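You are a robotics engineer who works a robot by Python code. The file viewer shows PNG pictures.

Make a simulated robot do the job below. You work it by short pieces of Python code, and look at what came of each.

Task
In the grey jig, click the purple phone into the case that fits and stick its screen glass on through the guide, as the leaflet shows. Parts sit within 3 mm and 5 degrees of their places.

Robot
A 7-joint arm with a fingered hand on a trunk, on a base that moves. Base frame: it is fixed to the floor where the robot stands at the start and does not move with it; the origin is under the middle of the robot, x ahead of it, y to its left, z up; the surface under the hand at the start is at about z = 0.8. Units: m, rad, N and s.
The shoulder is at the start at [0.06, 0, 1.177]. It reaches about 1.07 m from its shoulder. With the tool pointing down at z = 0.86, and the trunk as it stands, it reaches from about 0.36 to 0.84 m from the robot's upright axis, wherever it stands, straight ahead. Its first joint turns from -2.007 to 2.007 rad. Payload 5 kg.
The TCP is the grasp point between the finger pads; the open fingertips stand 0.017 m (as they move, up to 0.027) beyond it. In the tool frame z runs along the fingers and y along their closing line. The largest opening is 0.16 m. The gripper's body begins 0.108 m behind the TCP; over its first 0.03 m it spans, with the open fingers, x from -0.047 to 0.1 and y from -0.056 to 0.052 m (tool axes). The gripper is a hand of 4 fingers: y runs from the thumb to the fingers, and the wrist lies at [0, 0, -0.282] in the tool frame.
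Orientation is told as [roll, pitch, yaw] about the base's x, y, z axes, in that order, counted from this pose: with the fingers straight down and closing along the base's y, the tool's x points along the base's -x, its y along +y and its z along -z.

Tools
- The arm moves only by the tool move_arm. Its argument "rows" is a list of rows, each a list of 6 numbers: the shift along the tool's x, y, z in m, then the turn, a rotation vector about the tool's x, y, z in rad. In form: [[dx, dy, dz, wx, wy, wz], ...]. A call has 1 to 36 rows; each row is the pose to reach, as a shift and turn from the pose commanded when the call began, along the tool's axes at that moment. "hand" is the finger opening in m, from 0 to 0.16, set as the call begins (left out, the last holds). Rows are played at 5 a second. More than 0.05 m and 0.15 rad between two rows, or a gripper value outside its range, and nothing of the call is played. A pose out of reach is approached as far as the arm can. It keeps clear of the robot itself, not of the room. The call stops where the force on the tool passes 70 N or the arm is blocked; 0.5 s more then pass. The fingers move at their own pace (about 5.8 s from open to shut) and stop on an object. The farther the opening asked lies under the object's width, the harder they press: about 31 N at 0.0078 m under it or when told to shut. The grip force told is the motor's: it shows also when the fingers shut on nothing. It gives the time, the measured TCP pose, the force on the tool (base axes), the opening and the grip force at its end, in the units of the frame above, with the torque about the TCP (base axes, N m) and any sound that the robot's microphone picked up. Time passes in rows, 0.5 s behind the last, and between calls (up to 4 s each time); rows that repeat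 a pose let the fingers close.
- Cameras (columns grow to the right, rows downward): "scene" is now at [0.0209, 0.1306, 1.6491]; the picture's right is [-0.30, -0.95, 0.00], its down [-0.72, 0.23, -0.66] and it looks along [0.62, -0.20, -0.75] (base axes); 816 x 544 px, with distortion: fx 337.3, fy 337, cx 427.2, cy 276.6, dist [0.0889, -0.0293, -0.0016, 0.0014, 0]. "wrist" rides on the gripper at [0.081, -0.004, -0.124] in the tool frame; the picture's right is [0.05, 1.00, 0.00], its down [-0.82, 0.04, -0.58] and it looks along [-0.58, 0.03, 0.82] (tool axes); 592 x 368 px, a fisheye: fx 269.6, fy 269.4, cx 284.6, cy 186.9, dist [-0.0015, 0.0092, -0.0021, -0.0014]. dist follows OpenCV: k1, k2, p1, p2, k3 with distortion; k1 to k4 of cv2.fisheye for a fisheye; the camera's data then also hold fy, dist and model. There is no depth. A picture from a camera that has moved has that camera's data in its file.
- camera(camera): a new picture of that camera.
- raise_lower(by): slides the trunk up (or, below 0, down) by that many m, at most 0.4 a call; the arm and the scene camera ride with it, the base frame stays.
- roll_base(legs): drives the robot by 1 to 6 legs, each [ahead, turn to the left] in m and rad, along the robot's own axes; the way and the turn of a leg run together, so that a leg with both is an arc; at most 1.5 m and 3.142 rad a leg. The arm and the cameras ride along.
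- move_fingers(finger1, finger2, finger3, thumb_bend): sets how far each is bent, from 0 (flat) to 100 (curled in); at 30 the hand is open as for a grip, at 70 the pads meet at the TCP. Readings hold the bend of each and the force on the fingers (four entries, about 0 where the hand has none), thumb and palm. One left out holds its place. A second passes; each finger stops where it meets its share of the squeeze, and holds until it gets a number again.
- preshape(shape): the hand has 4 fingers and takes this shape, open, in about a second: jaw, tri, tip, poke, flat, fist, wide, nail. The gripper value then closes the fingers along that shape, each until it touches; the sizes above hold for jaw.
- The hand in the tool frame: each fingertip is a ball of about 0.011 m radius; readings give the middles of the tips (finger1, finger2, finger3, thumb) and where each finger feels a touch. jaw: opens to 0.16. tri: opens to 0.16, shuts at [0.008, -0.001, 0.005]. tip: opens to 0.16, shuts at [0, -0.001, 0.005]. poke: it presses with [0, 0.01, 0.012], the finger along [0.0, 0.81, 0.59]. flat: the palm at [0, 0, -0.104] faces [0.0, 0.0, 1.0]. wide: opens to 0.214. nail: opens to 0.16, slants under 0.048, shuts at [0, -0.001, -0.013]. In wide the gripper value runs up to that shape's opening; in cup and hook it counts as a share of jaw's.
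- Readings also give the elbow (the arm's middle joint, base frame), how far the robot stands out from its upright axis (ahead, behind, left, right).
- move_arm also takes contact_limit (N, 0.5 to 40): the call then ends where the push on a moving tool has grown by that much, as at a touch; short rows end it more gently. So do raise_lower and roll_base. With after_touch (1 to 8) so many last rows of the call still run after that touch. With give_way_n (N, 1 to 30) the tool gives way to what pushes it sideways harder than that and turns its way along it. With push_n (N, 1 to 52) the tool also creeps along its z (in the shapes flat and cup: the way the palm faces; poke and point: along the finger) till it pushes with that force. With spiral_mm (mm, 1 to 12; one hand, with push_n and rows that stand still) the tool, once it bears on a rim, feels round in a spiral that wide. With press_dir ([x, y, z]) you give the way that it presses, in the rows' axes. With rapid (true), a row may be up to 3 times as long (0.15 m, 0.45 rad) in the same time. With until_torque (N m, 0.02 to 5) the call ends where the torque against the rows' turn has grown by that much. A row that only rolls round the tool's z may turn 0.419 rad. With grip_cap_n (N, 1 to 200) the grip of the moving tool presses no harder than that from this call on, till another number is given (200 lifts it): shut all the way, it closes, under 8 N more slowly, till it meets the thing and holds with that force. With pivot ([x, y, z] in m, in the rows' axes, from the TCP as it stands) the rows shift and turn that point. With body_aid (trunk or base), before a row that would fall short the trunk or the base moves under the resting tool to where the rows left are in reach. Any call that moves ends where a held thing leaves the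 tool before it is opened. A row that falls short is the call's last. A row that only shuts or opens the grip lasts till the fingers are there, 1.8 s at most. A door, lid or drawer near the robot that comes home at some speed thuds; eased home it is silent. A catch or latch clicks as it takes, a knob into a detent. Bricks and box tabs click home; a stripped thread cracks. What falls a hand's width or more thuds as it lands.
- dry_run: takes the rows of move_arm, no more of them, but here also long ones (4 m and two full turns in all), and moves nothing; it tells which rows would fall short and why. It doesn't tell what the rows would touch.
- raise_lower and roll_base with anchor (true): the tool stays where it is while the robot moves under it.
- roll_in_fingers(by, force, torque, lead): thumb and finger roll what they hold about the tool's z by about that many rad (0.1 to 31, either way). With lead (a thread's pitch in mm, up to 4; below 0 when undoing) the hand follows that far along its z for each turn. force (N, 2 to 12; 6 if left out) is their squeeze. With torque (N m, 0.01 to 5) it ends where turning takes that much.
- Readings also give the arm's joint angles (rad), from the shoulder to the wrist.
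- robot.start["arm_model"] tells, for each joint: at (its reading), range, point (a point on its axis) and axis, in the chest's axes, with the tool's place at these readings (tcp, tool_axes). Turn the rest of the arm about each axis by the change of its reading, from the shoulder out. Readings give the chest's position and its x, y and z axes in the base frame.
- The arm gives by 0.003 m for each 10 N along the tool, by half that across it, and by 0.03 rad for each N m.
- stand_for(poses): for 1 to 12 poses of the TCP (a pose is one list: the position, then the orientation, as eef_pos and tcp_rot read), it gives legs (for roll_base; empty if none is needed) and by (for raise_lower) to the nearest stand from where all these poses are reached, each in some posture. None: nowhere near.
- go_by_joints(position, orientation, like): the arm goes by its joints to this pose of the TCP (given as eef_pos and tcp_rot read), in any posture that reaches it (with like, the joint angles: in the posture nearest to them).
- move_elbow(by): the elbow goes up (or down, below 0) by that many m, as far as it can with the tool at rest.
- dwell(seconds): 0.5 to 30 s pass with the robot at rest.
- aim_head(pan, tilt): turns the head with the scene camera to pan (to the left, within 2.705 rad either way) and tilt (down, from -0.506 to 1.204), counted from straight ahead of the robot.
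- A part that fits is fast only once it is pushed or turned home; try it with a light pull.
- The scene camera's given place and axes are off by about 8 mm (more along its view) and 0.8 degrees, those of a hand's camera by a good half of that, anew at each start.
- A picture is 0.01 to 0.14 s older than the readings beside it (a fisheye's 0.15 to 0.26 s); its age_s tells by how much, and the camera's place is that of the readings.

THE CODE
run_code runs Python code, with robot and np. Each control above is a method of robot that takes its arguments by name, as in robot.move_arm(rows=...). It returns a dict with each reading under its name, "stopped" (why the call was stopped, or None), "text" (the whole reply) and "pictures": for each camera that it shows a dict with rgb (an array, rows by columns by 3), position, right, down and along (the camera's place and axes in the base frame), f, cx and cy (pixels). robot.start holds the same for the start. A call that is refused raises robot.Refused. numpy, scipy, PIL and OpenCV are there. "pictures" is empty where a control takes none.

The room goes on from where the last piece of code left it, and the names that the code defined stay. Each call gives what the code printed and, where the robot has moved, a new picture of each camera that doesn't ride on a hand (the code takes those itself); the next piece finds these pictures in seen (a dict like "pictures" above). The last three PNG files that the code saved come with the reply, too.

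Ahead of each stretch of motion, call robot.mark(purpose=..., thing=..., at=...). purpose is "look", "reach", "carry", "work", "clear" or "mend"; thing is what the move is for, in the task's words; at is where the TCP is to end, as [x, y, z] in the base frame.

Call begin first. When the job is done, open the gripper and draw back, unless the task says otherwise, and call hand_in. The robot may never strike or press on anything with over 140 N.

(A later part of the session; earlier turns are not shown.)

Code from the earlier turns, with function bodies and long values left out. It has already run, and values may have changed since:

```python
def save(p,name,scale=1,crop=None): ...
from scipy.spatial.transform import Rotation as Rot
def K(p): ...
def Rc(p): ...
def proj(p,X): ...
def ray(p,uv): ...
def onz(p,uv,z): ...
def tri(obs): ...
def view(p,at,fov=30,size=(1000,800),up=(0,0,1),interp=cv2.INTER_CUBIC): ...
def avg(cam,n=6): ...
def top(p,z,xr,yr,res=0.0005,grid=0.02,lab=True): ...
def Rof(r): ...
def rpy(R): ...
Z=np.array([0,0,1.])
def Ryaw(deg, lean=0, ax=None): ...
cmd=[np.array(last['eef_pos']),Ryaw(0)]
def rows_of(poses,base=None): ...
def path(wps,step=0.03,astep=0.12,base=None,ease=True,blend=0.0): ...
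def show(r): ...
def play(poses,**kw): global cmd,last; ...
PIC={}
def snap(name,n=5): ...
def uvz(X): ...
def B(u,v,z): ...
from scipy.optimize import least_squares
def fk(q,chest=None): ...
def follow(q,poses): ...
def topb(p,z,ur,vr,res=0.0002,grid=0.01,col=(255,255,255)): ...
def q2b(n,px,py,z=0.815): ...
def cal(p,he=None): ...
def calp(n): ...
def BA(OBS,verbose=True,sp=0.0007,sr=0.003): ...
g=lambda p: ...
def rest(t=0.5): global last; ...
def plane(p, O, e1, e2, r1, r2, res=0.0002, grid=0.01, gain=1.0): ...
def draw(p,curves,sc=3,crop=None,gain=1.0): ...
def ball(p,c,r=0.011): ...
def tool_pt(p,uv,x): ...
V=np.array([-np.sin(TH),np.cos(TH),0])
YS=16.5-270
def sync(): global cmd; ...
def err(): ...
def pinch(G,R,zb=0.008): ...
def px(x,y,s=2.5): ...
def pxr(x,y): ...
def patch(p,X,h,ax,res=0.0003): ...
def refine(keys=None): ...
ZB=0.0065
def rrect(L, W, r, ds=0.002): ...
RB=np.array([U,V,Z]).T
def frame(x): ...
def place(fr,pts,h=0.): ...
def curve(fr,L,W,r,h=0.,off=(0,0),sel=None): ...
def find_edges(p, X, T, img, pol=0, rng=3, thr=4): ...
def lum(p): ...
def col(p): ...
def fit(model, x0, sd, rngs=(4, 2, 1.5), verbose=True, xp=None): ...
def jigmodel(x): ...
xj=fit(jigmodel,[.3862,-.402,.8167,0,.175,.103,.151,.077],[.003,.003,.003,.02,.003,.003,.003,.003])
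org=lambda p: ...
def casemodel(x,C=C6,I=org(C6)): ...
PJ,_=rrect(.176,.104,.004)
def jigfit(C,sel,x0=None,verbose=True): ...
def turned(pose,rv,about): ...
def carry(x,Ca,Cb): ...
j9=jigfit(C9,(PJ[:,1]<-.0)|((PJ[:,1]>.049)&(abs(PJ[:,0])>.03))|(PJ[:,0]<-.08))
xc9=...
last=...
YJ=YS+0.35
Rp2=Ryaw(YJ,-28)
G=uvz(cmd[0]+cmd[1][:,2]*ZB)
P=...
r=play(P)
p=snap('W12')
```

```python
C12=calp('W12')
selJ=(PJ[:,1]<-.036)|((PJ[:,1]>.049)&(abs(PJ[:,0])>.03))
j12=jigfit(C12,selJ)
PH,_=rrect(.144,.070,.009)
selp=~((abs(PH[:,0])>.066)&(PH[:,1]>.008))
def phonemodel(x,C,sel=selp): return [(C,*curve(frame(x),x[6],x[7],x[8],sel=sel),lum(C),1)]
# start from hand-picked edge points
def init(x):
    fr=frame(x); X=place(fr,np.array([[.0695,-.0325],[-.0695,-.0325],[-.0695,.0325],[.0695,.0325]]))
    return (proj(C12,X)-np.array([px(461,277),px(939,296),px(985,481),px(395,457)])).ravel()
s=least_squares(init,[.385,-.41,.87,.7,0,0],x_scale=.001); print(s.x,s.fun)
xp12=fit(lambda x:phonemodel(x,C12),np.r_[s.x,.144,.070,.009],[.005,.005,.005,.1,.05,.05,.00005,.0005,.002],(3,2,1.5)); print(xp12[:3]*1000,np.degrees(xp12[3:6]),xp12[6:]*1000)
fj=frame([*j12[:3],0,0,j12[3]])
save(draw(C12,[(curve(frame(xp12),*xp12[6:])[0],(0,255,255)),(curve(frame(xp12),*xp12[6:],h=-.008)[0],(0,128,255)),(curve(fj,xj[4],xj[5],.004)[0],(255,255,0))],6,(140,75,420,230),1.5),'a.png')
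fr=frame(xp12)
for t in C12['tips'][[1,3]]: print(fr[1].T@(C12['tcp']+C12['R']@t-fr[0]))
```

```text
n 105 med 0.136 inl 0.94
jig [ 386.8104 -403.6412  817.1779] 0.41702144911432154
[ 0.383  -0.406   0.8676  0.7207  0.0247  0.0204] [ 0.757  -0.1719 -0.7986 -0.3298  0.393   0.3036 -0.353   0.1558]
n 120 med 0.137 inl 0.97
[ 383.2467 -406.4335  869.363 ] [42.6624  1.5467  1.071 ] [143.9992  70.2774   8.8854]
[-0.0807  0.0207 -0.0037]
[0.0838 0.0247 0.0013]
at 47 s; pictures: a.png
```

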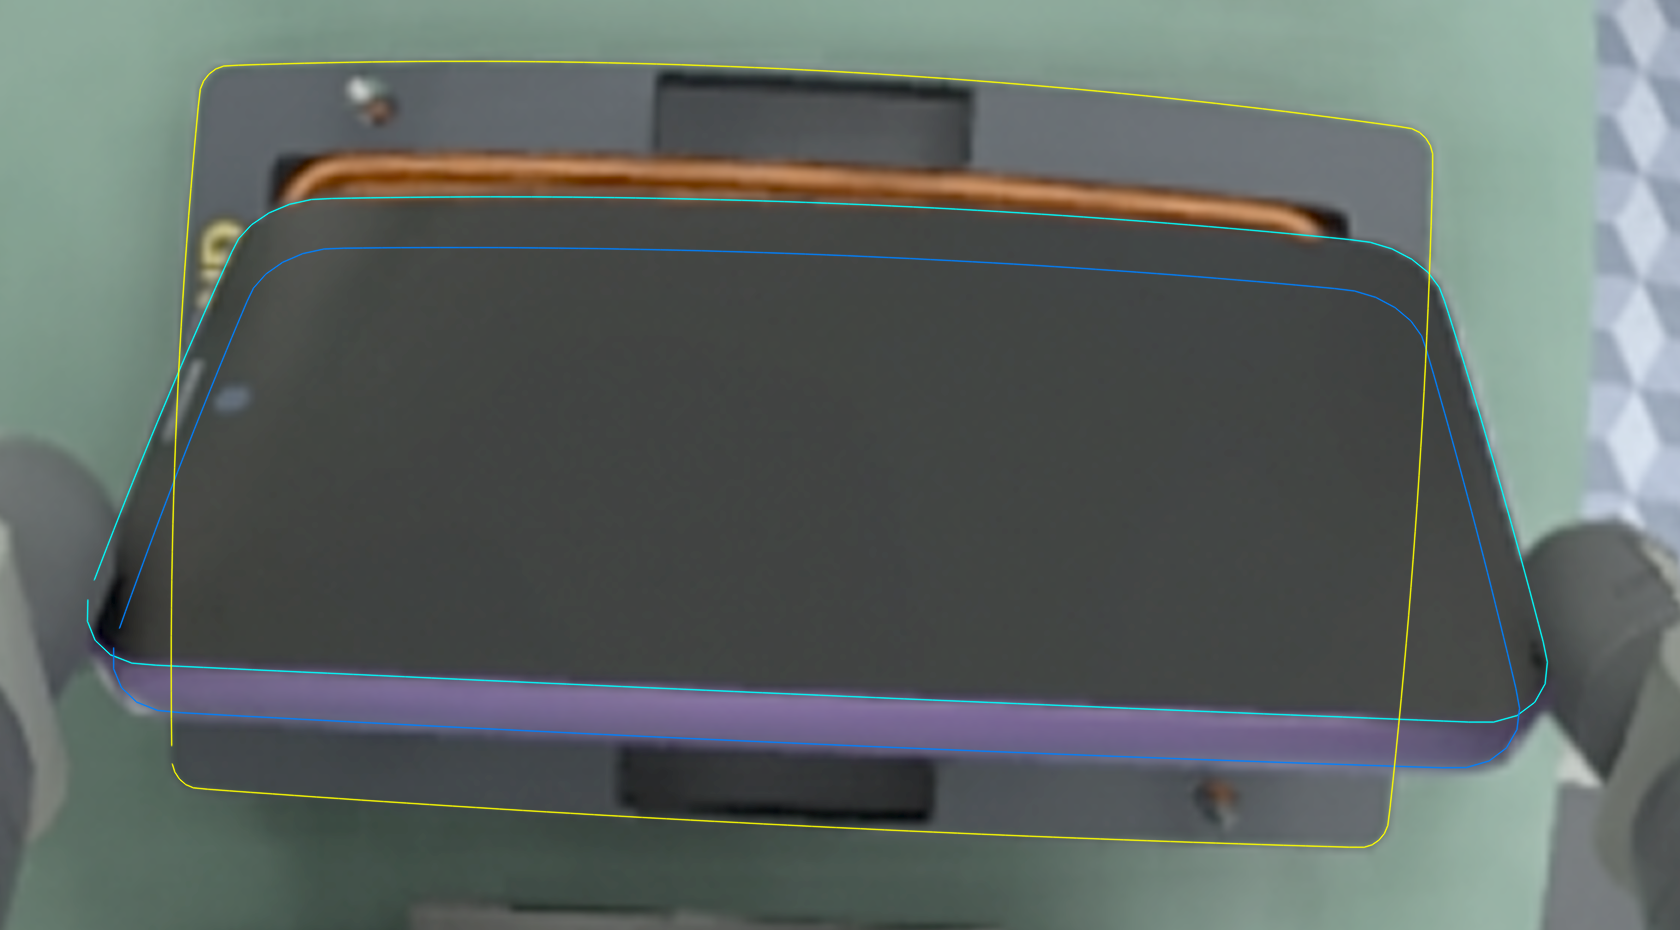

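```python
HT=.0083; HW=.0706
def phone_pose(fc,phi,depth,gap=0.0):
    # fc: case frame at rim; low top edge 'gap' inside the -v wall; low bottom edge 'depth' under the rim
    R=fc[1]@Rot.from_euler('x',phi).as_matrix()
    e=fc[0]+fc[1]@np.array([0,-.0357+gap,-depth+HT*np.cos(phi)])
    return e+R[:,1]*HW/2,R
def hand_for(frn,fro,C,base=None):
    # hand command that takes the two finger tips from their place on the phone at fro to that at frn
    base=base or cmd
    A=np.array([C['tcp']+C['R']@t for t in C['tips'][[1,3]]]); Bn=frn[0]+(A-fro[0])@fro[1]@frn[1].T
    a=A[1]-A[0]; b=Bn[1]-Bn[0]; rv=np.cross(a,b)/np.linalg.norm(a)/np.linalg.norm(b)
    t=turned(base,rv,A.mean(0)+base[0]-C['tcp']); return (t[0]+Bn.mean(0)-A.mean(0),t[1])
dcase=np.array([xc9[0]-j9[0],xc9[1]-j9[1],0,xc9[5]-j9[3]]); print(dcase)
def casefr(j): j=j+dcase; return frame([*j[:3],0,0,j[3]])
t=hand_for(phone_pose(casefr(j12),xp12[3],0.001,0.0005),frame(xp12),C12)
print(uvz(t[0]-cmd[0]),np.degrees(uvz(Rot.from_matrix(t[1]@cmd[1].T).as_rotvec())))
r=play(path([(t[0]+Z*.012,t[1]),t],step=.007,blend=.5),contact_limit=3); err(); rest(); err()
p=snap('W13'); C13=calp('W13')
def look_phone(C,x0,name='a.png',sj=None):
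    j=jigfit(C,selJ if sj is None else sj)
    x=fit(lambda x:phonemodel(x,C),x0,[.005,.005,.005,.1,.05,.05,.00005,.00005,.00005],(4,2,1.5)); print('phone-case mm',(x[:3]-j[:3]-dcase[:3])*1000,'tilt,pitch,dyaw',np.degrees([x[3],x[4],x[5]-j[3]-dcase[3]]))
    fc=casefr(j); fr=frame(x)
    print('low top edge',fc[1].T@(place(fr,np.array([[0,-HW/2]]))[0]-fc[0])*1000,'low bottom',fc[1].T@(place(fr,np.array([[0,-HW/2]]),-HT)[0]-fc[0])*1000)
    print('tips in phone',[fr[1].T@(C['tcp']+C['R']@t-fr[0])*1000 for t in C['tips'][[1,3]]])
    fj=frame([*j[:3],0,0,j[3]])
    save(draw(C,[(curve(fr,*x[6:])[0],(0,255,255)),(curve(fj,xj[4],xj[5],.004)[0],(255,255,0))],6,(135,50,425,240),1.5),name)
    return j,x
j13,xp13=look_phone(C13,carry(xp12,C12,C13))
```

```text
[ 0.0002 -0.0001  0.     -0.0038]
[ 0.0036 -0.0065 -0.0232] [ 0.0353 -1.5462 -0.8699]
t 48.1 stop None pos [0.4809, -0.267, 0.8665] rot [-0.022, 0.491, 1.835] F [-0.1, -0.7, -2.0] M [0.03, 0.0, 0.0] gap 0.1993 grip 10.3 ff [0.0, 10.7, 0.0, 0.0, 9.7, 0.1] q [-0.262, 0.724, -0.681, 2.244, 0.361, 0.033, 2.269]
    ['touch: [-, [0.0002, 0.0693, 0.0072], -, [-0.0038, -0.0762, 0.0031]]', "joints allow a turn about the tool's z of: [1.745, -6.283]"]
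meas-cmd uvz mm [-1.8024 -0.1044  0.9896] rot deg [-0.174   0.2723 -0.2104]
t 48.7 stop None pos [0.4809, -0.2674, 0.866] rot [-0.022, 0.491, 1.835] F [-0.6, 0.2, -2.4] M [0.0, 0.03, -0.04] gap 0.1993 grip 10.2 ff [0.0, 10.5, 0.1, 0.1, 9.5, 0.0] q [-0.258, 0.724, -0.679, 2.243, 0.361, 0.033, 2.269]
    ['mean force: [0.23, -0.16, -1.71]', 'touch: [-, [0.0004, 0.0697, 0.0069], -, [-0.0044, -0.0763, 0.003]]']
meas-cmd uvz mm [-1.916  -0.4879  0.4896] rot deg [-0.174   0.2723 -0.2104]
n 106 med 0.177 inl 0.92
jig [ 387.2884 -403.3941  816.1229] 0.46643584189051907
n 134 med 0.195 inl 0.87
phone-case mm [-0.1982 -8.9844 24.7378] tilt,pitch,dyaw [40.5505 -1.6889  0.2732]
low top edge [  0.5669 -35.802    1.7986] low bottom [  0.727  -30.4052  -4.5053]
tips in phone [array([-79.2866,  27.2955,   3.6329]), array([84.3128, 25.8105,  5.8139])]
at 49 s; pictures: scene, a.png
```

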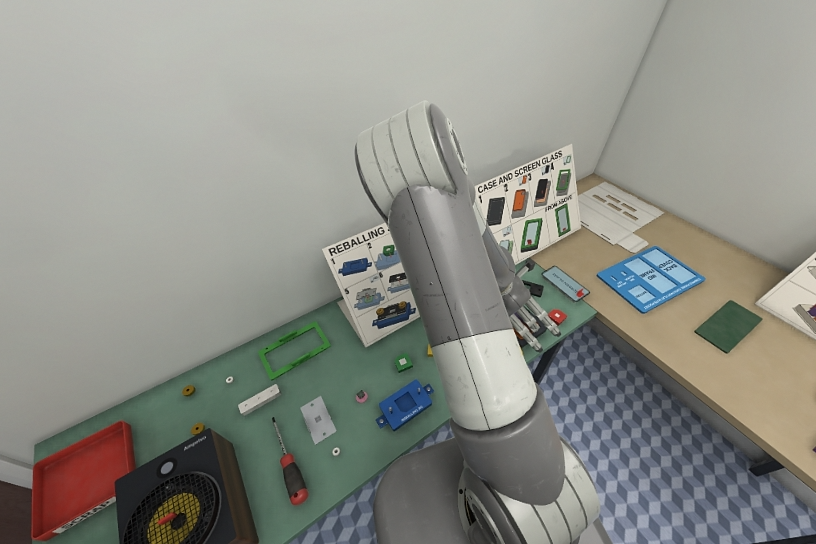

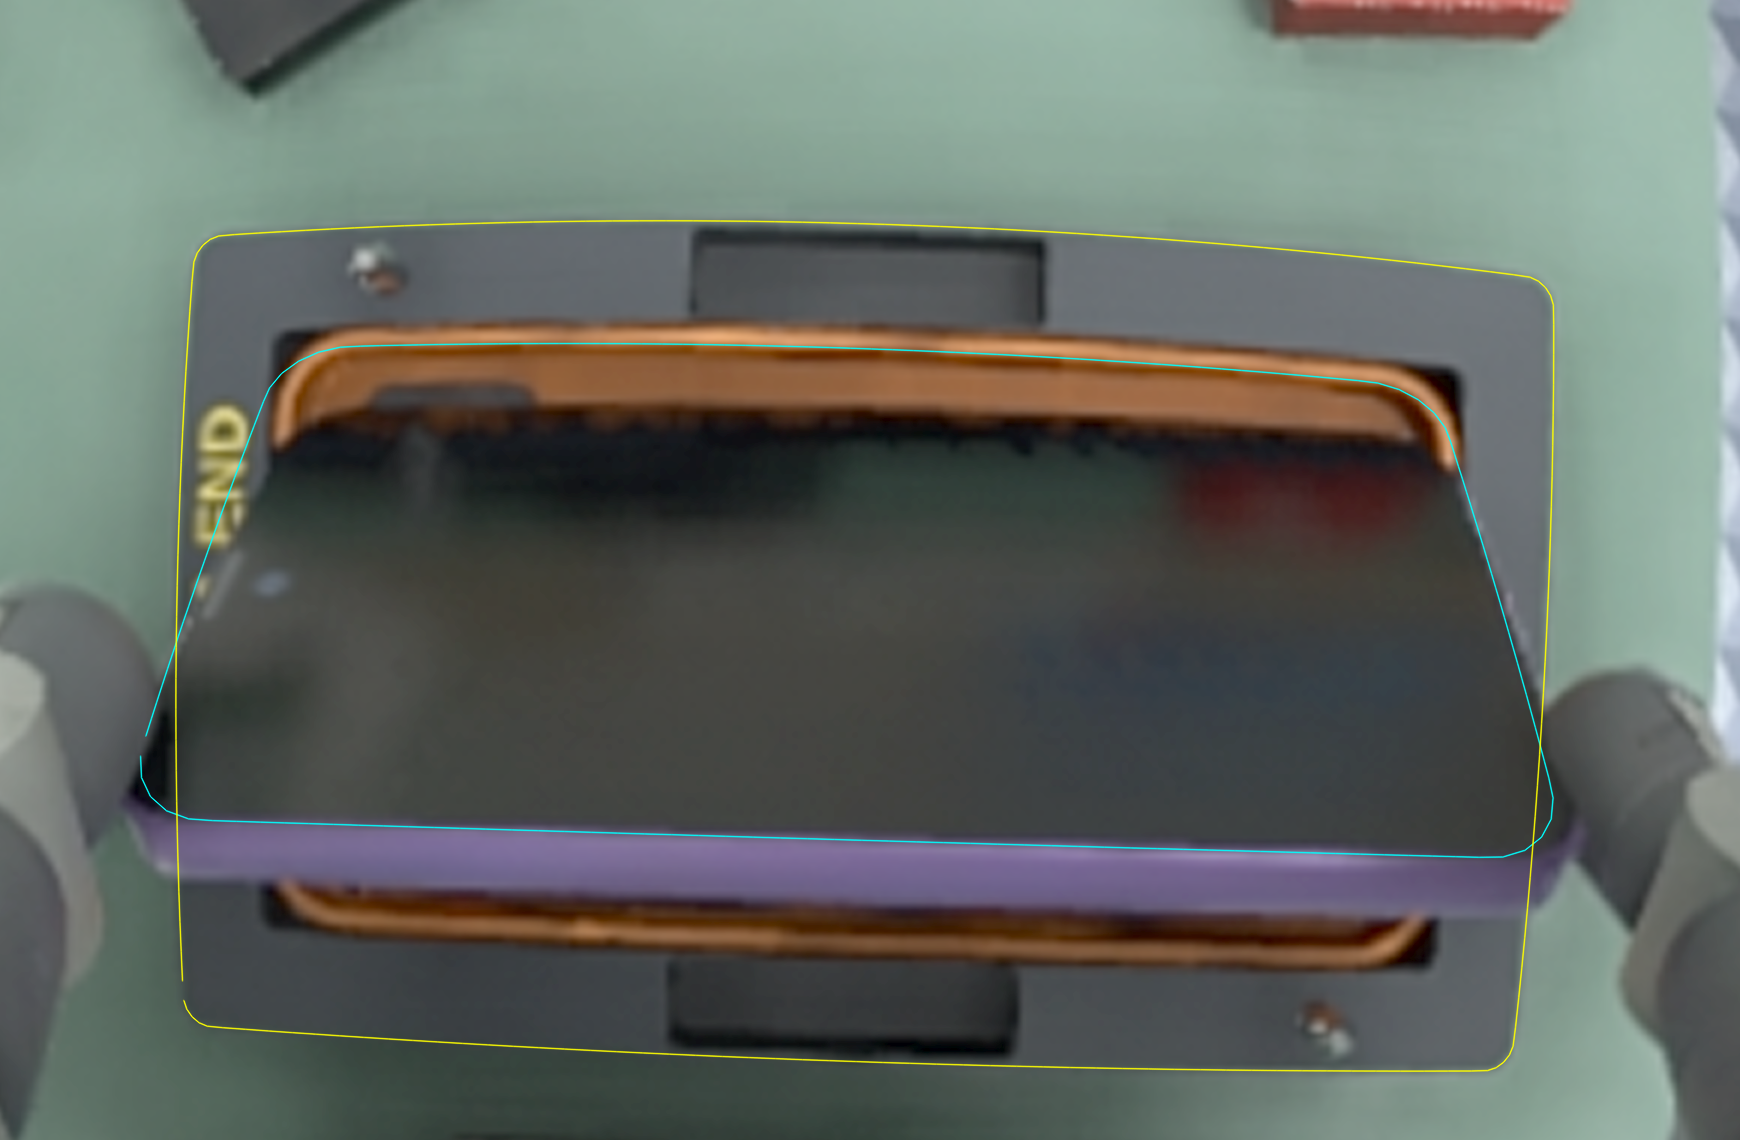

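```python
p=snap('W13b'); C13b=calp('W13b'); print(p['age_s'],np.abs(col(p)-col(PIC['W13'])).mean())
def swing(x,C,d):
    A=np.array([C['tcp']+C['R']@t for t in C['tips'][[1,3]]]); a=A[1]-A[0]; a/=np.linalg.norm(a)
    p,R=turned(frame(x),a*d,A.mean(0)); return np.r_[uvz(p),Rot.from_matrix(RB.T@R).as_euler('xyz'),x[6:]]
j13,xp13=look_phone(C13b,swing(carry(xp12,C12,C13b),C13b,np.radians(8)))
```

```text
0.206 2.1499078902271838
n 105 med 0.178 inl 0.92
jig [ 387.3045 -403.4923  815.9091] 0.4334743480284468
n 137 med 0.189 inl 0.99
phone-case mm [-0.0275 -5.8253 26.5361] tilt,pitch,dyaw [49.2705  0.6518  0.5904]
low top edge [ -0.1165 -28.8599  -0.2124] low bottom [ -0.2429 -22.5711  -5.6278]
tips in phone [array([-80.1777,  22.125 ,  -1.6889]), array([83.2423, 25.5215,  5.666 ])]
at 49 s; pictures: a.png
```

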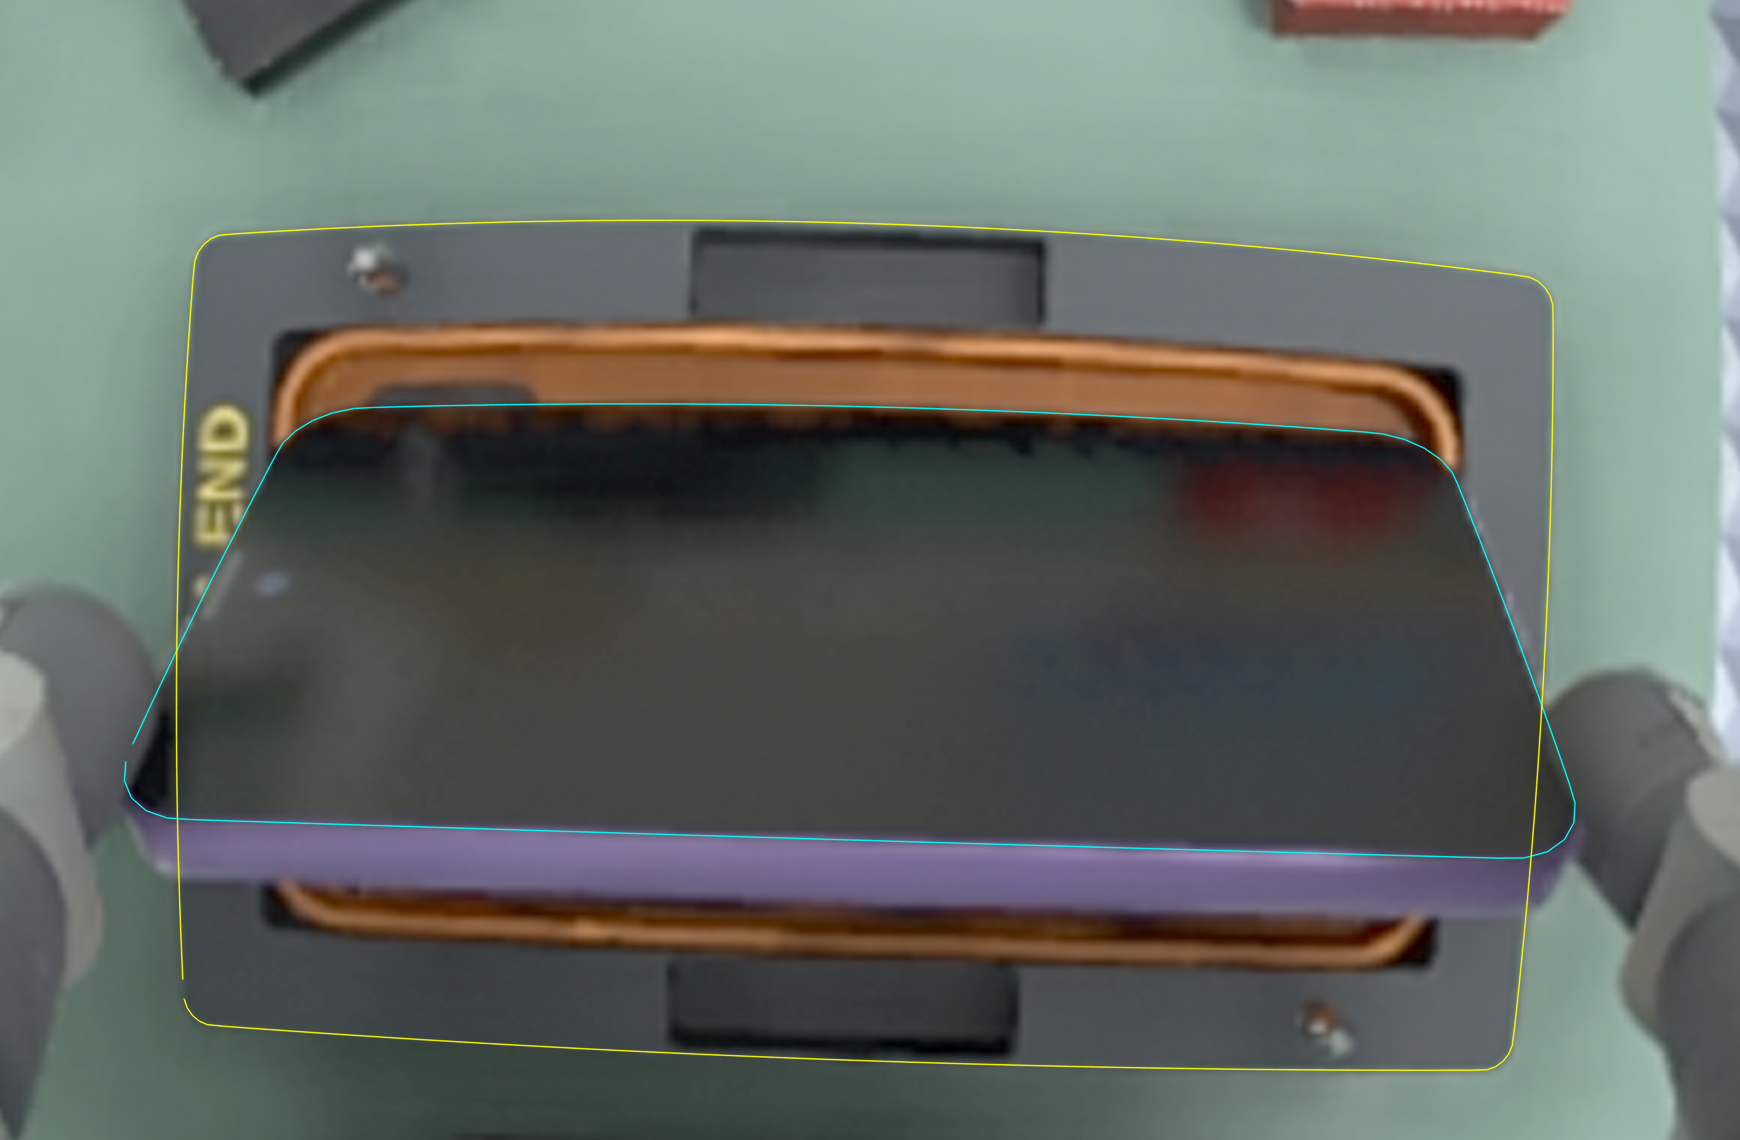

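```python
fc=casefr(j13); fro=frame(xp13)
P=[hand_for(phone_pose(fc,np.radians(a),d,g),fro,C13b) for a,d,g in [(49.3,.0062,.004),(48,.0085,.0015),(44,.0088,.001),(38,.0088,.0008),(32,.0088,.0006),(26,.0088,.0005),(21,.0088,.0004),(18,.0088,.0003)]]
for t in P: print(uvz(t[0]-cmd[0])*1000,np.degrees(uvz(Rot.from_matrix(t[1]@cmd[1].T).as_rotvec())),uvz(t[0]+t[1][:,2]*.005))
r=play(P); err(); rest(); err()
p=snap('W14'); C14=calp('W14')
def tox(fr): return np.r_[uvz(fr[0]),Rot.from_matrix(RB.T@fr[1]).as_euler('xyz'),xp12[6:]]
j14,xp14=look_phone(C14,tox(phone_pose(fc,np.radians(18),.0088,.0003)))
```

```text
[-0.0375 -2.8445 -0.5789] [ 0.0157 -0.6513 -0.5913] [ 0.3871 -0.3977  0.8605]
[-0.0364 -4.3114 -3.5917] [ 0.0136 -0.6773 -0.5325] [ 0.3871 -0.3991  0.8575]
[-0.0592 -1.7584 -6.247 ] [ 0.0069 -0.749  -0.348 ] [ 0.3871 -0.3966  0.8548]
[ -0.0924   2.2402 -10.2172] [-0.0032 -0.8318 -0.0631] [ 0.3871 -0.3926  0.8509]
[ -0.1218   5.7412 -14.673 ] [-0.0134 -0.8845  0.229 ] [ 0.3871 -0.3891  0.8464]
[ -0.1474   8.8041 -19.5655] [-0.0235 -0.9063  0.5249] [ 0.3871 -0.386   0.8415]
[ -0.1652  10.9036 -23.9377] [-0.0318 -0.9008  0.7722] [ 0.3871 -0.3839  0.8372]
[ -0.1742  11.9252 -26.675 ] [-0.0367 -0.8872  0.92  ] [ 0.3871 -0.3829  0.8344]
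t 50.8 stop stopped in row 8: the held thing left the tool; the commanded pose is now the measured one pos [0.4719, -0.2593, 0.8405] rot [-0.03, 0.49, 1.847] F [-4.4, -2.7, 0.6] M [-0.04, 0.02, 0.02] gap 0.1894 grip 2.3 ff [0.0, 5.2, 0.0, 0.0, 0.0, 0.1] q [-0.204, 0.754, -0.597, 2.269, 0.4, -0.066, 2.288]
    ['touch: [-, [0.0003, 0.0631, 0.0089], -, -]', "joints allow a turn about the tool's z of: [1.745, -6.283]", 'stopped in row 8: the held thing left the tool; the commanded pose is now the measured one']
meas-cmd uvz mm [0. 0. 0.] rot deg [0. 0. 0.]
t 51.4 stop None pos [0.4719, -0.2593, 0.8405] rot [-0.03, 0.49, 1.847] F [-4.4, -2.0, 0.2] M [-0.02, 0.05, 0.02] gap 0.1894 grip 2.9 ff [0.1, 5.2, 0.1, 0.0, 0.0, 0.1] q [-0.204, 0.754, -0.597, 2.269, 0.4, -0.066, 2.288]
    ['mean force: [-4.73, -2.67, -0.34]', 'touch: [-, [0.0, 0.0631, 0.0087], -, -]']
meas-cmd uvz mm [0. 0. 0.] rot deg [0. 0. 0.]
n 96 med 0.208 inl 0.97
jig [ 386.0043 -402.1563  818.5119] 0.45798468489908933
n 96 med 0.195 inl 0.84
phone-case mm [-1.2332 -2.1024 -1.3735] tilt,pitch,dyaw [ 1.4796 -4.1594  1.6949]
low top edge [ -0.1322 -37.368   -2.2826] low bottom [  0.463 -37.136 -10.558]
tips in phone [array([-74.601 ,  20.1982,  19.9877]), array([70.5757, 16.7832, 14.7277])]
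at 51 s; pictures: scene, a.png
```

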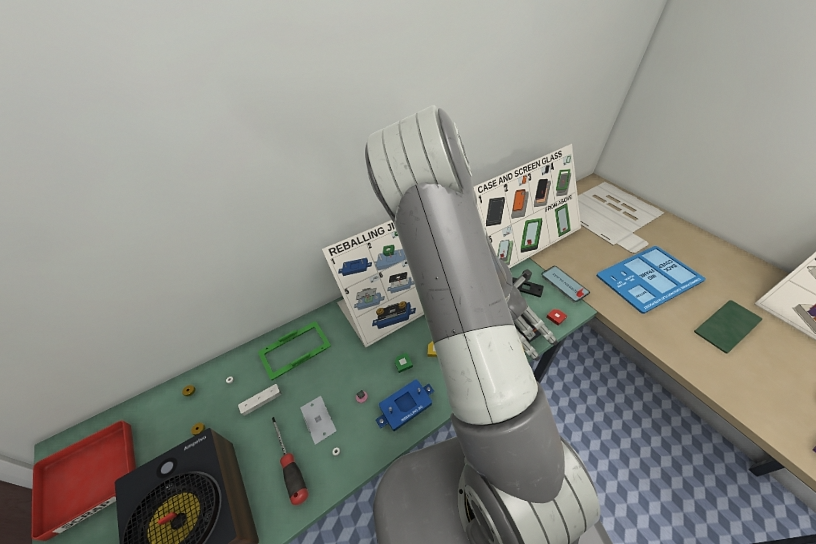

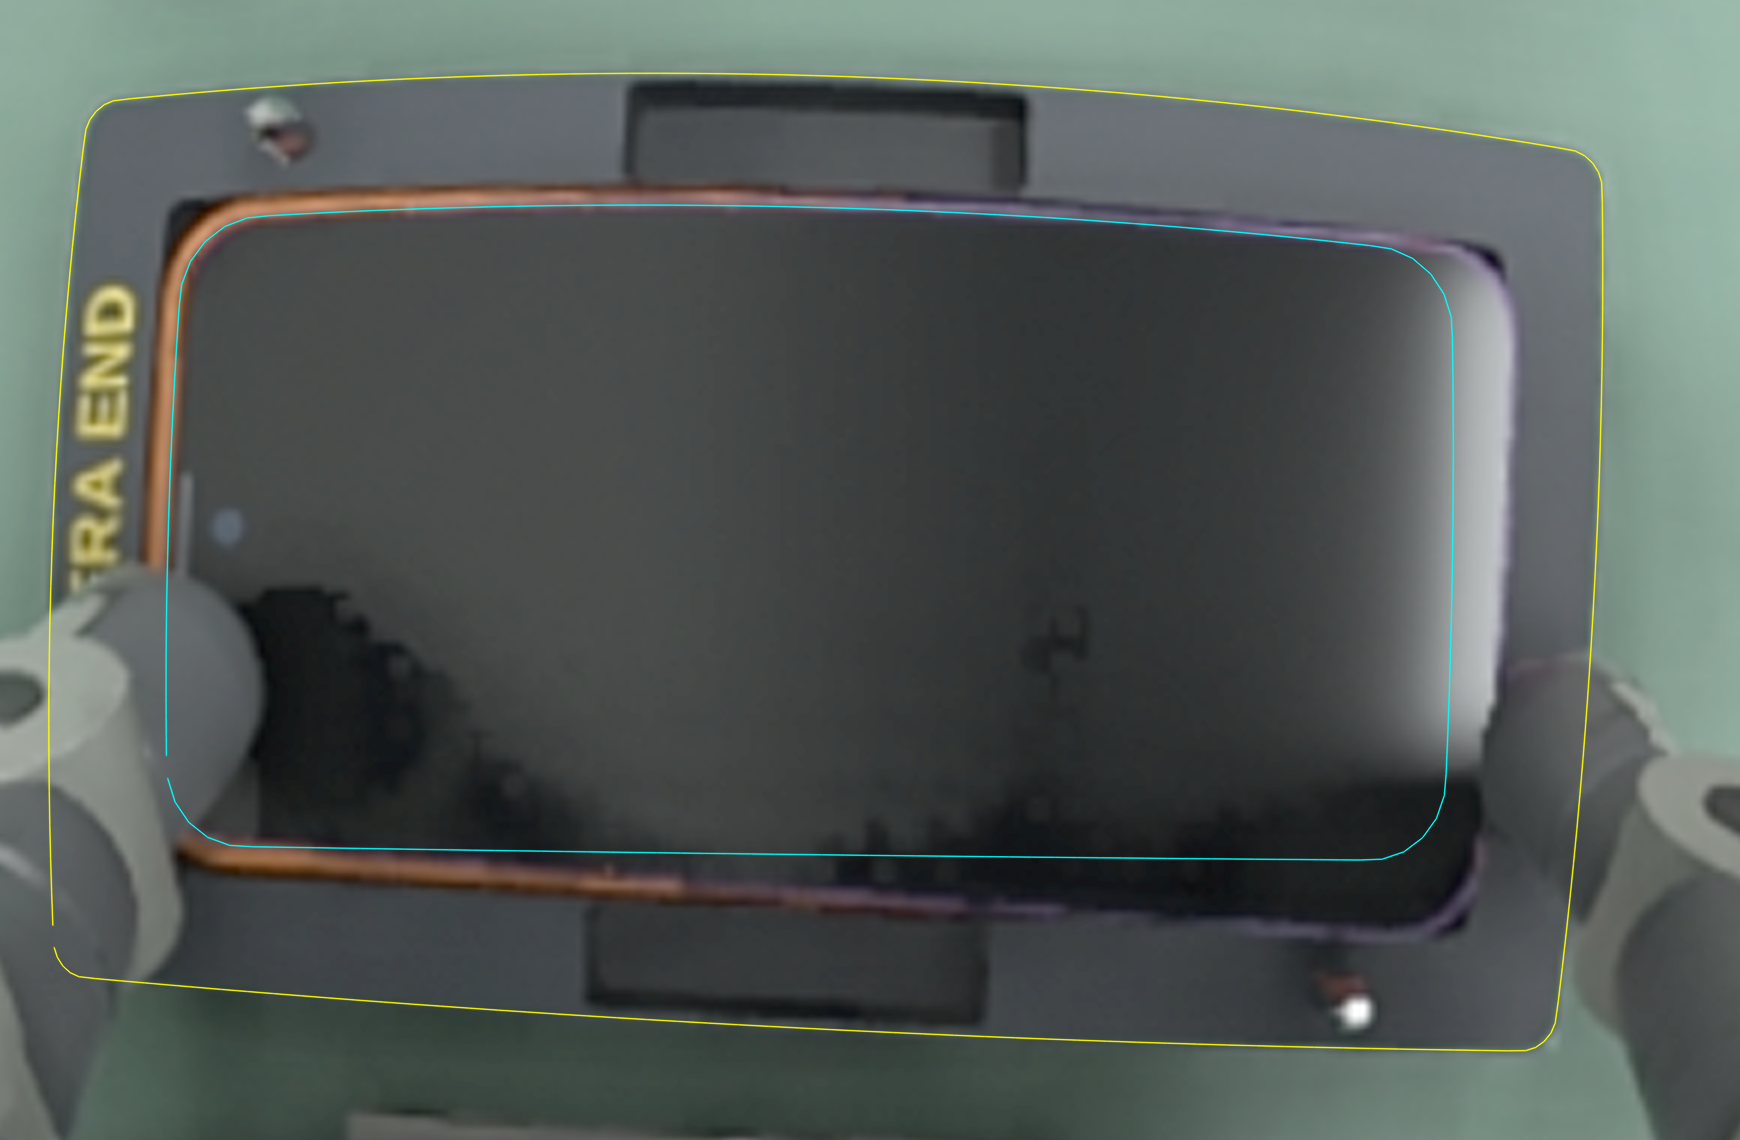

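```python
robot.mark(purpose='clear',thing='purple phone',at=list(map(float,B(0.3865,-0.403,0.865))))
last=robot.move_fingers(finger2=30,thumb_bend=30); show(last); print(last['fingertips'],last['bend'])
rest(0.6); print(last['fingertips'],last['bend'])
p=snap('W15'); save(p,'a.png',6,(135,50,425,240))
```

```text
t 52.6 stop None pos [0.4736, -0.2599, 0.8414] rot [-0.031, 0.49, 1.846] F [0.2, 0.2, -0.1] M [-0.03, -0.03, 0.01] gap 0.2064 grip 0.0 ff [0.1, 0.1, 0.0, 0.0, 0.0, 0.1] q [-0.209, 0.754, -0.599, 2.265, 0.401, -0.061, 2.288]
    ['mean force: [-1.15, -0.18, 1.37]']
[[0.03, 0.1267, -0.0159], [-0.0005, 0.0909, 0.0068], [-0.0303, 0.1266, -0.016], [-0.0002, -0.0923, 0.0047]] [0.0, 30.0, 1.0, 31.0]
t 53.2 stop None pos [0.4735, -0.2599, 0.8415] rot [-0.033, 0.49, 1.845] F [0.2, -0.3, -0.9] M [0.01, 0.02, -0.01] gap 0.2069 grip 0.0 ff [0.1, 0.1, 0.0, 0.1, 0.1, 0.0] q [-0.206, 0.752, -0.597, 2.265, 0.4, -0.065, 2.288]
    ['mean force: [0.15, -0.06, -0.21]']
[[0.03, 0.1267, -0.0159], [-0.0005, 0.0909, 0.0068], [-0.0303, 0.1266, -0.016], [0.0, -0.0929, 0.0041]] [0.0, 30.0, 1.0, 31.0]
at 53 s; pictures: scene, a.png
```

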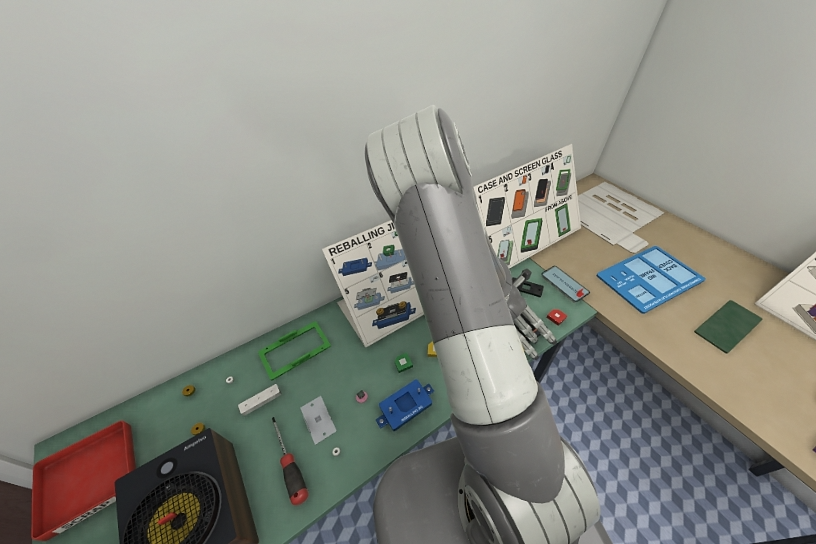

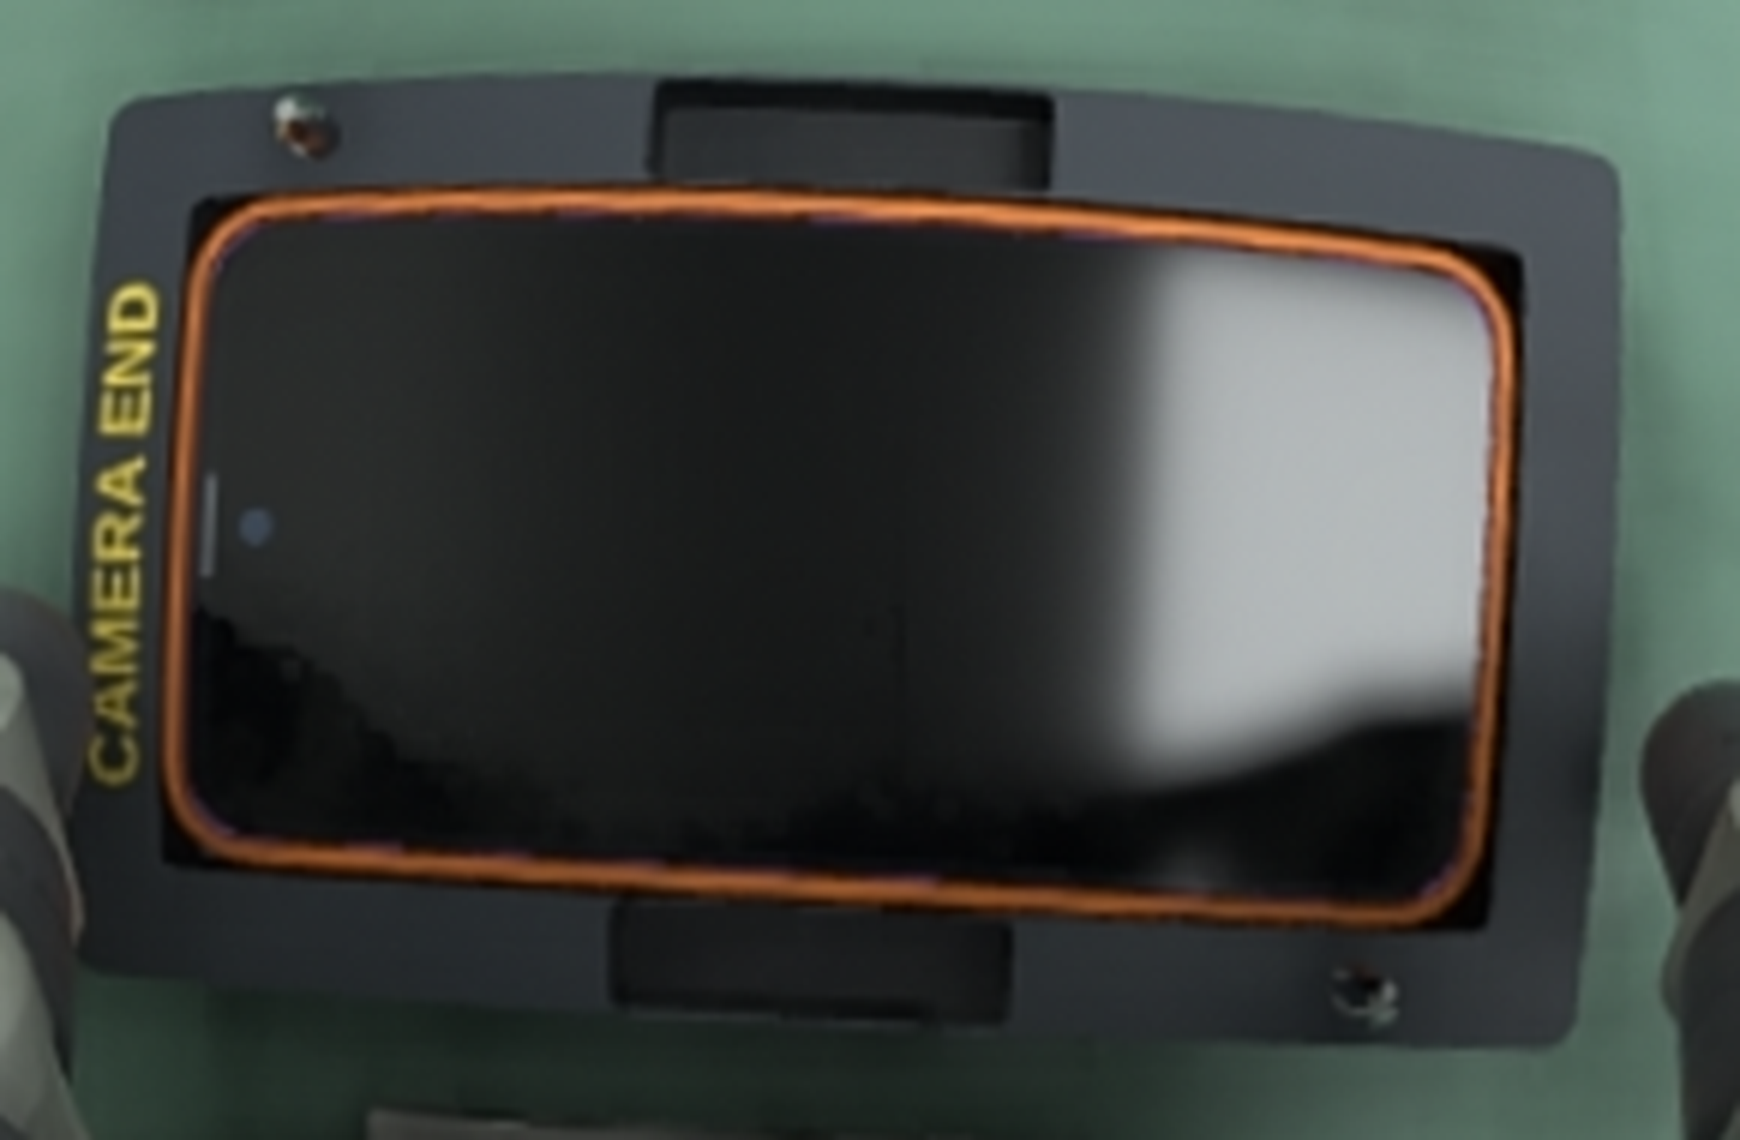

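```python
sync()
Rv=Ryaw(YJ,0)
robot.mark(purpose='reach',thing='purple phone',at=list(map(float,B(0.3862,-0.4028,0.845))))
P=path([(B(0.384,-0.392,0.862),Ryaw(YJ,-15)),(B(0.3862,-0.4028,0.858),Rv)],step=.012,astep=.06,blend=1)
r=play(P,hand=0.07); err(); print(last['fingertips'],last['bend'],last['shape'])
p=snap('W16'); save(p,'a.png',2.5)
```

```text
t 55.7 stop None pos [0.4841, -0.2751, 0.8578] rot [-0.001, 0.0, 1.863] F [0.6, -0.3, 0.2] M [0.0, 0.0, -0.03] gap 0.0695 grip 0.0 ff [0.0, 0.0, 0.1, 0.1, 0.0, 0.0] q [0.318, 0.689, -0.312, 1.937, 0.206, 0.66, 1.799]
    ["joints allow a turn about the tool's z of: [2.443, -5.76]"]
meas-cmd uvz mm [-0.168   1.5369 -0.2   ] rot deg [ 0.0003 -0.0573 -0.108 ]
[[0.0297, 0.1229, -0.0137], [0.0006, 0.0452, 0.0069], [-0.03, 0.1246, -0.0147], [0.0001, -0.0471, 0.0037]] [2.0, 53.0, 2.0, 53.0] tip
at 56 s; pictures: scene, a.png
```

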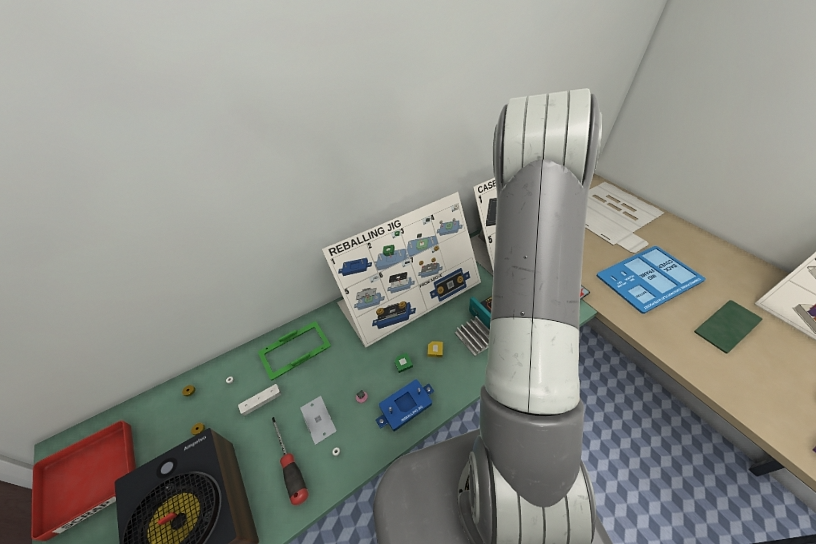

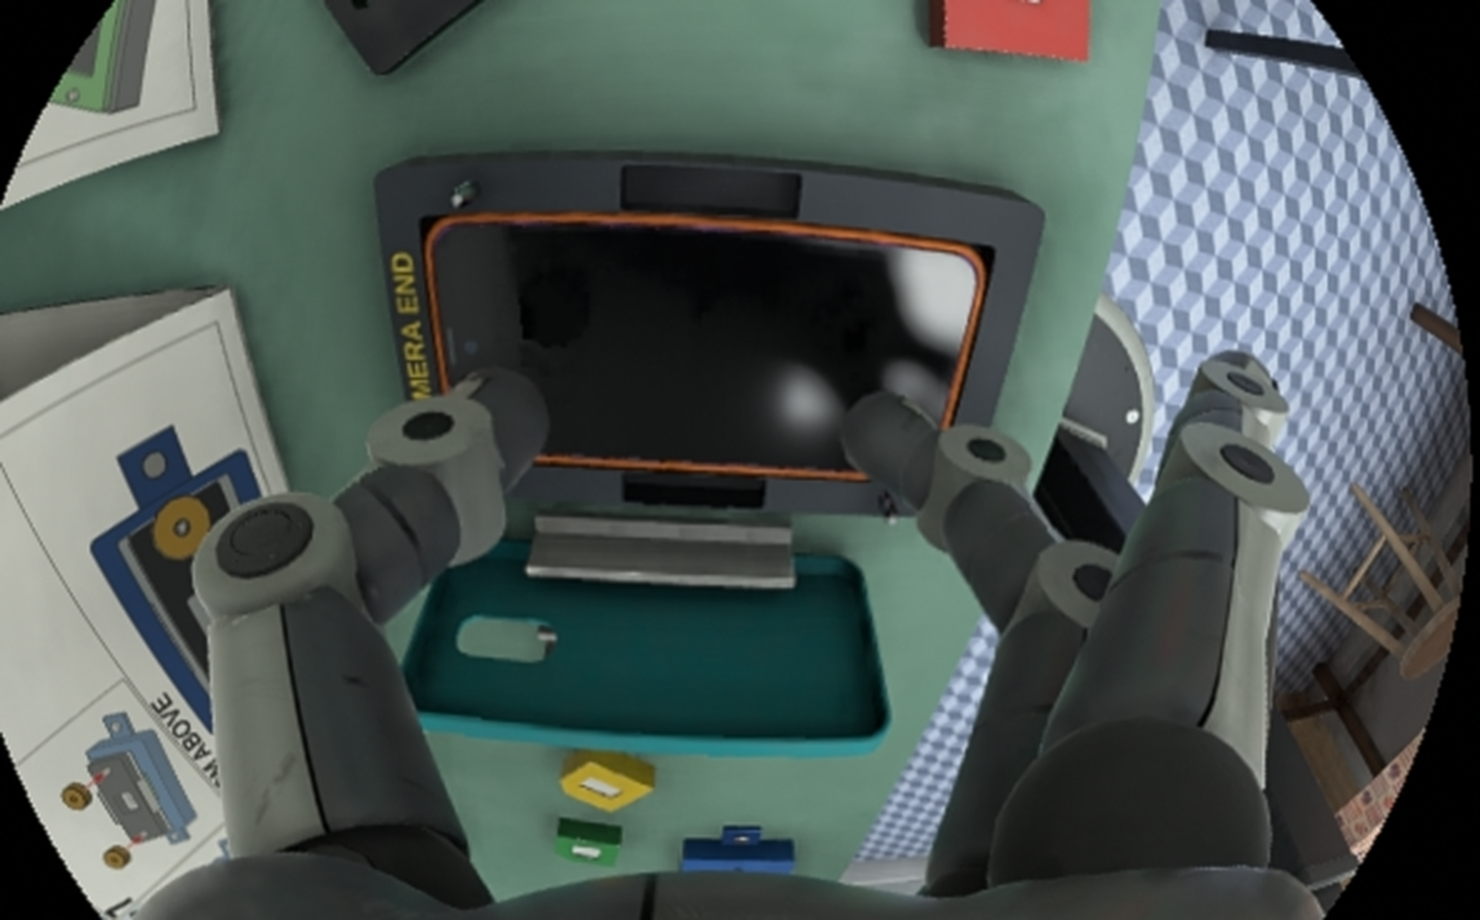

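```python
robot.mark(purpose='work',thing='purple phone',at=list(map(float,B(0.3862,-0.4028,0.834))))
t=(cmd[0]-V*.001,cmd[1])
P=[(t[0]-Z*h,t[1]) for h in [.005,.010,.015,.019,.022]+list(np.arange(.0235,.040,.0012))]
r=play(P,contact_limit=25); print(r['text'])
p=snap('W17'); save(p,'a.png',2.5)
```

```text
t 59.1 stop stopped in row 14: the force on the tool changed by as much as was asked; the commanded pose now lies on the row's line, as far along as the tool got pos [0.4871, -0.2765, 0.8367] rot [0.004, 0.005, 1.863] F [-1.5, -0.3, 6.0] M [-0.06, 0.27, 0.02] gap 0.0695 grip 0.2 ff [0.0, 5.8, 0.0, 0.0, 0.0, 0.0] q [0.333, 0.735, -0.288, 1.92, 0.208, 0.623, 1.822]
    ['touch: [-, [-0.0021, 0.0461, 0.019], -, -]', "joints allow a turn about the tool's z of: [2.094, -5.76]", 'heard: snap', "stopped in row 14: the force on the tool changed by as much as was asked; the commanded pose now lies on the row's line, as far along as the tool got"]
time_s: 59.1
eef_pos: [0.4871, -0.2765, 0.8367]
tcp_rot: [0.004, 0.005, 1.863]
contact_force: [-1.5, -0.3, 6.0]
moment: [-0.06, 0.27, 0.02]
finger_gap: 0.0695
grasp_force: 0.2
shape: tip
bend: [2.0, 52.0, 2.0, 53.0]
finger forces: [0.0, 5.8, 0.0, 0.0, 0.0, 0.0]
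fingertips: [[0.0302, 0.1221, -0.0133], [0.0002, 0.0456, 0.0059], [-0.03, 0.1246, -0.0147], [0.0, -0.0479, 0.0054]]
touch: [-, [-0.0021, 0.0461, 0.019], -, -]
joint angles: [0.333, 0.735, -0.288, 1.92, 0.208, 0.623, 1.822]
elbow: [0.3285, -0.1067, 1.4336]
joints allow a turn about the tool's z of: [2.094, -5.76]
trunk travel left (down, up): [-0.785, 0.205]
robot x, y, heading: [0.0016, -0.003, -0.0]
stands out: [0.579, 0.302, 0.345, 0.379]
chest position: [0.0004, 0.0007, 1.1763]
chest axes: [[1.0, 0.0, 0.0002], [0.0, 1.0, 0.0], [-0.0002, 0.0, 1.0]]
head pan, tilt: [-0.309, 0.855]
heard: snap
stopped in row 14: the force on the tool changed by as much as was asked; the commanded pose now lies on the row's line, as far along as the tool got
at 59 s; pictures: scene, a.png
```

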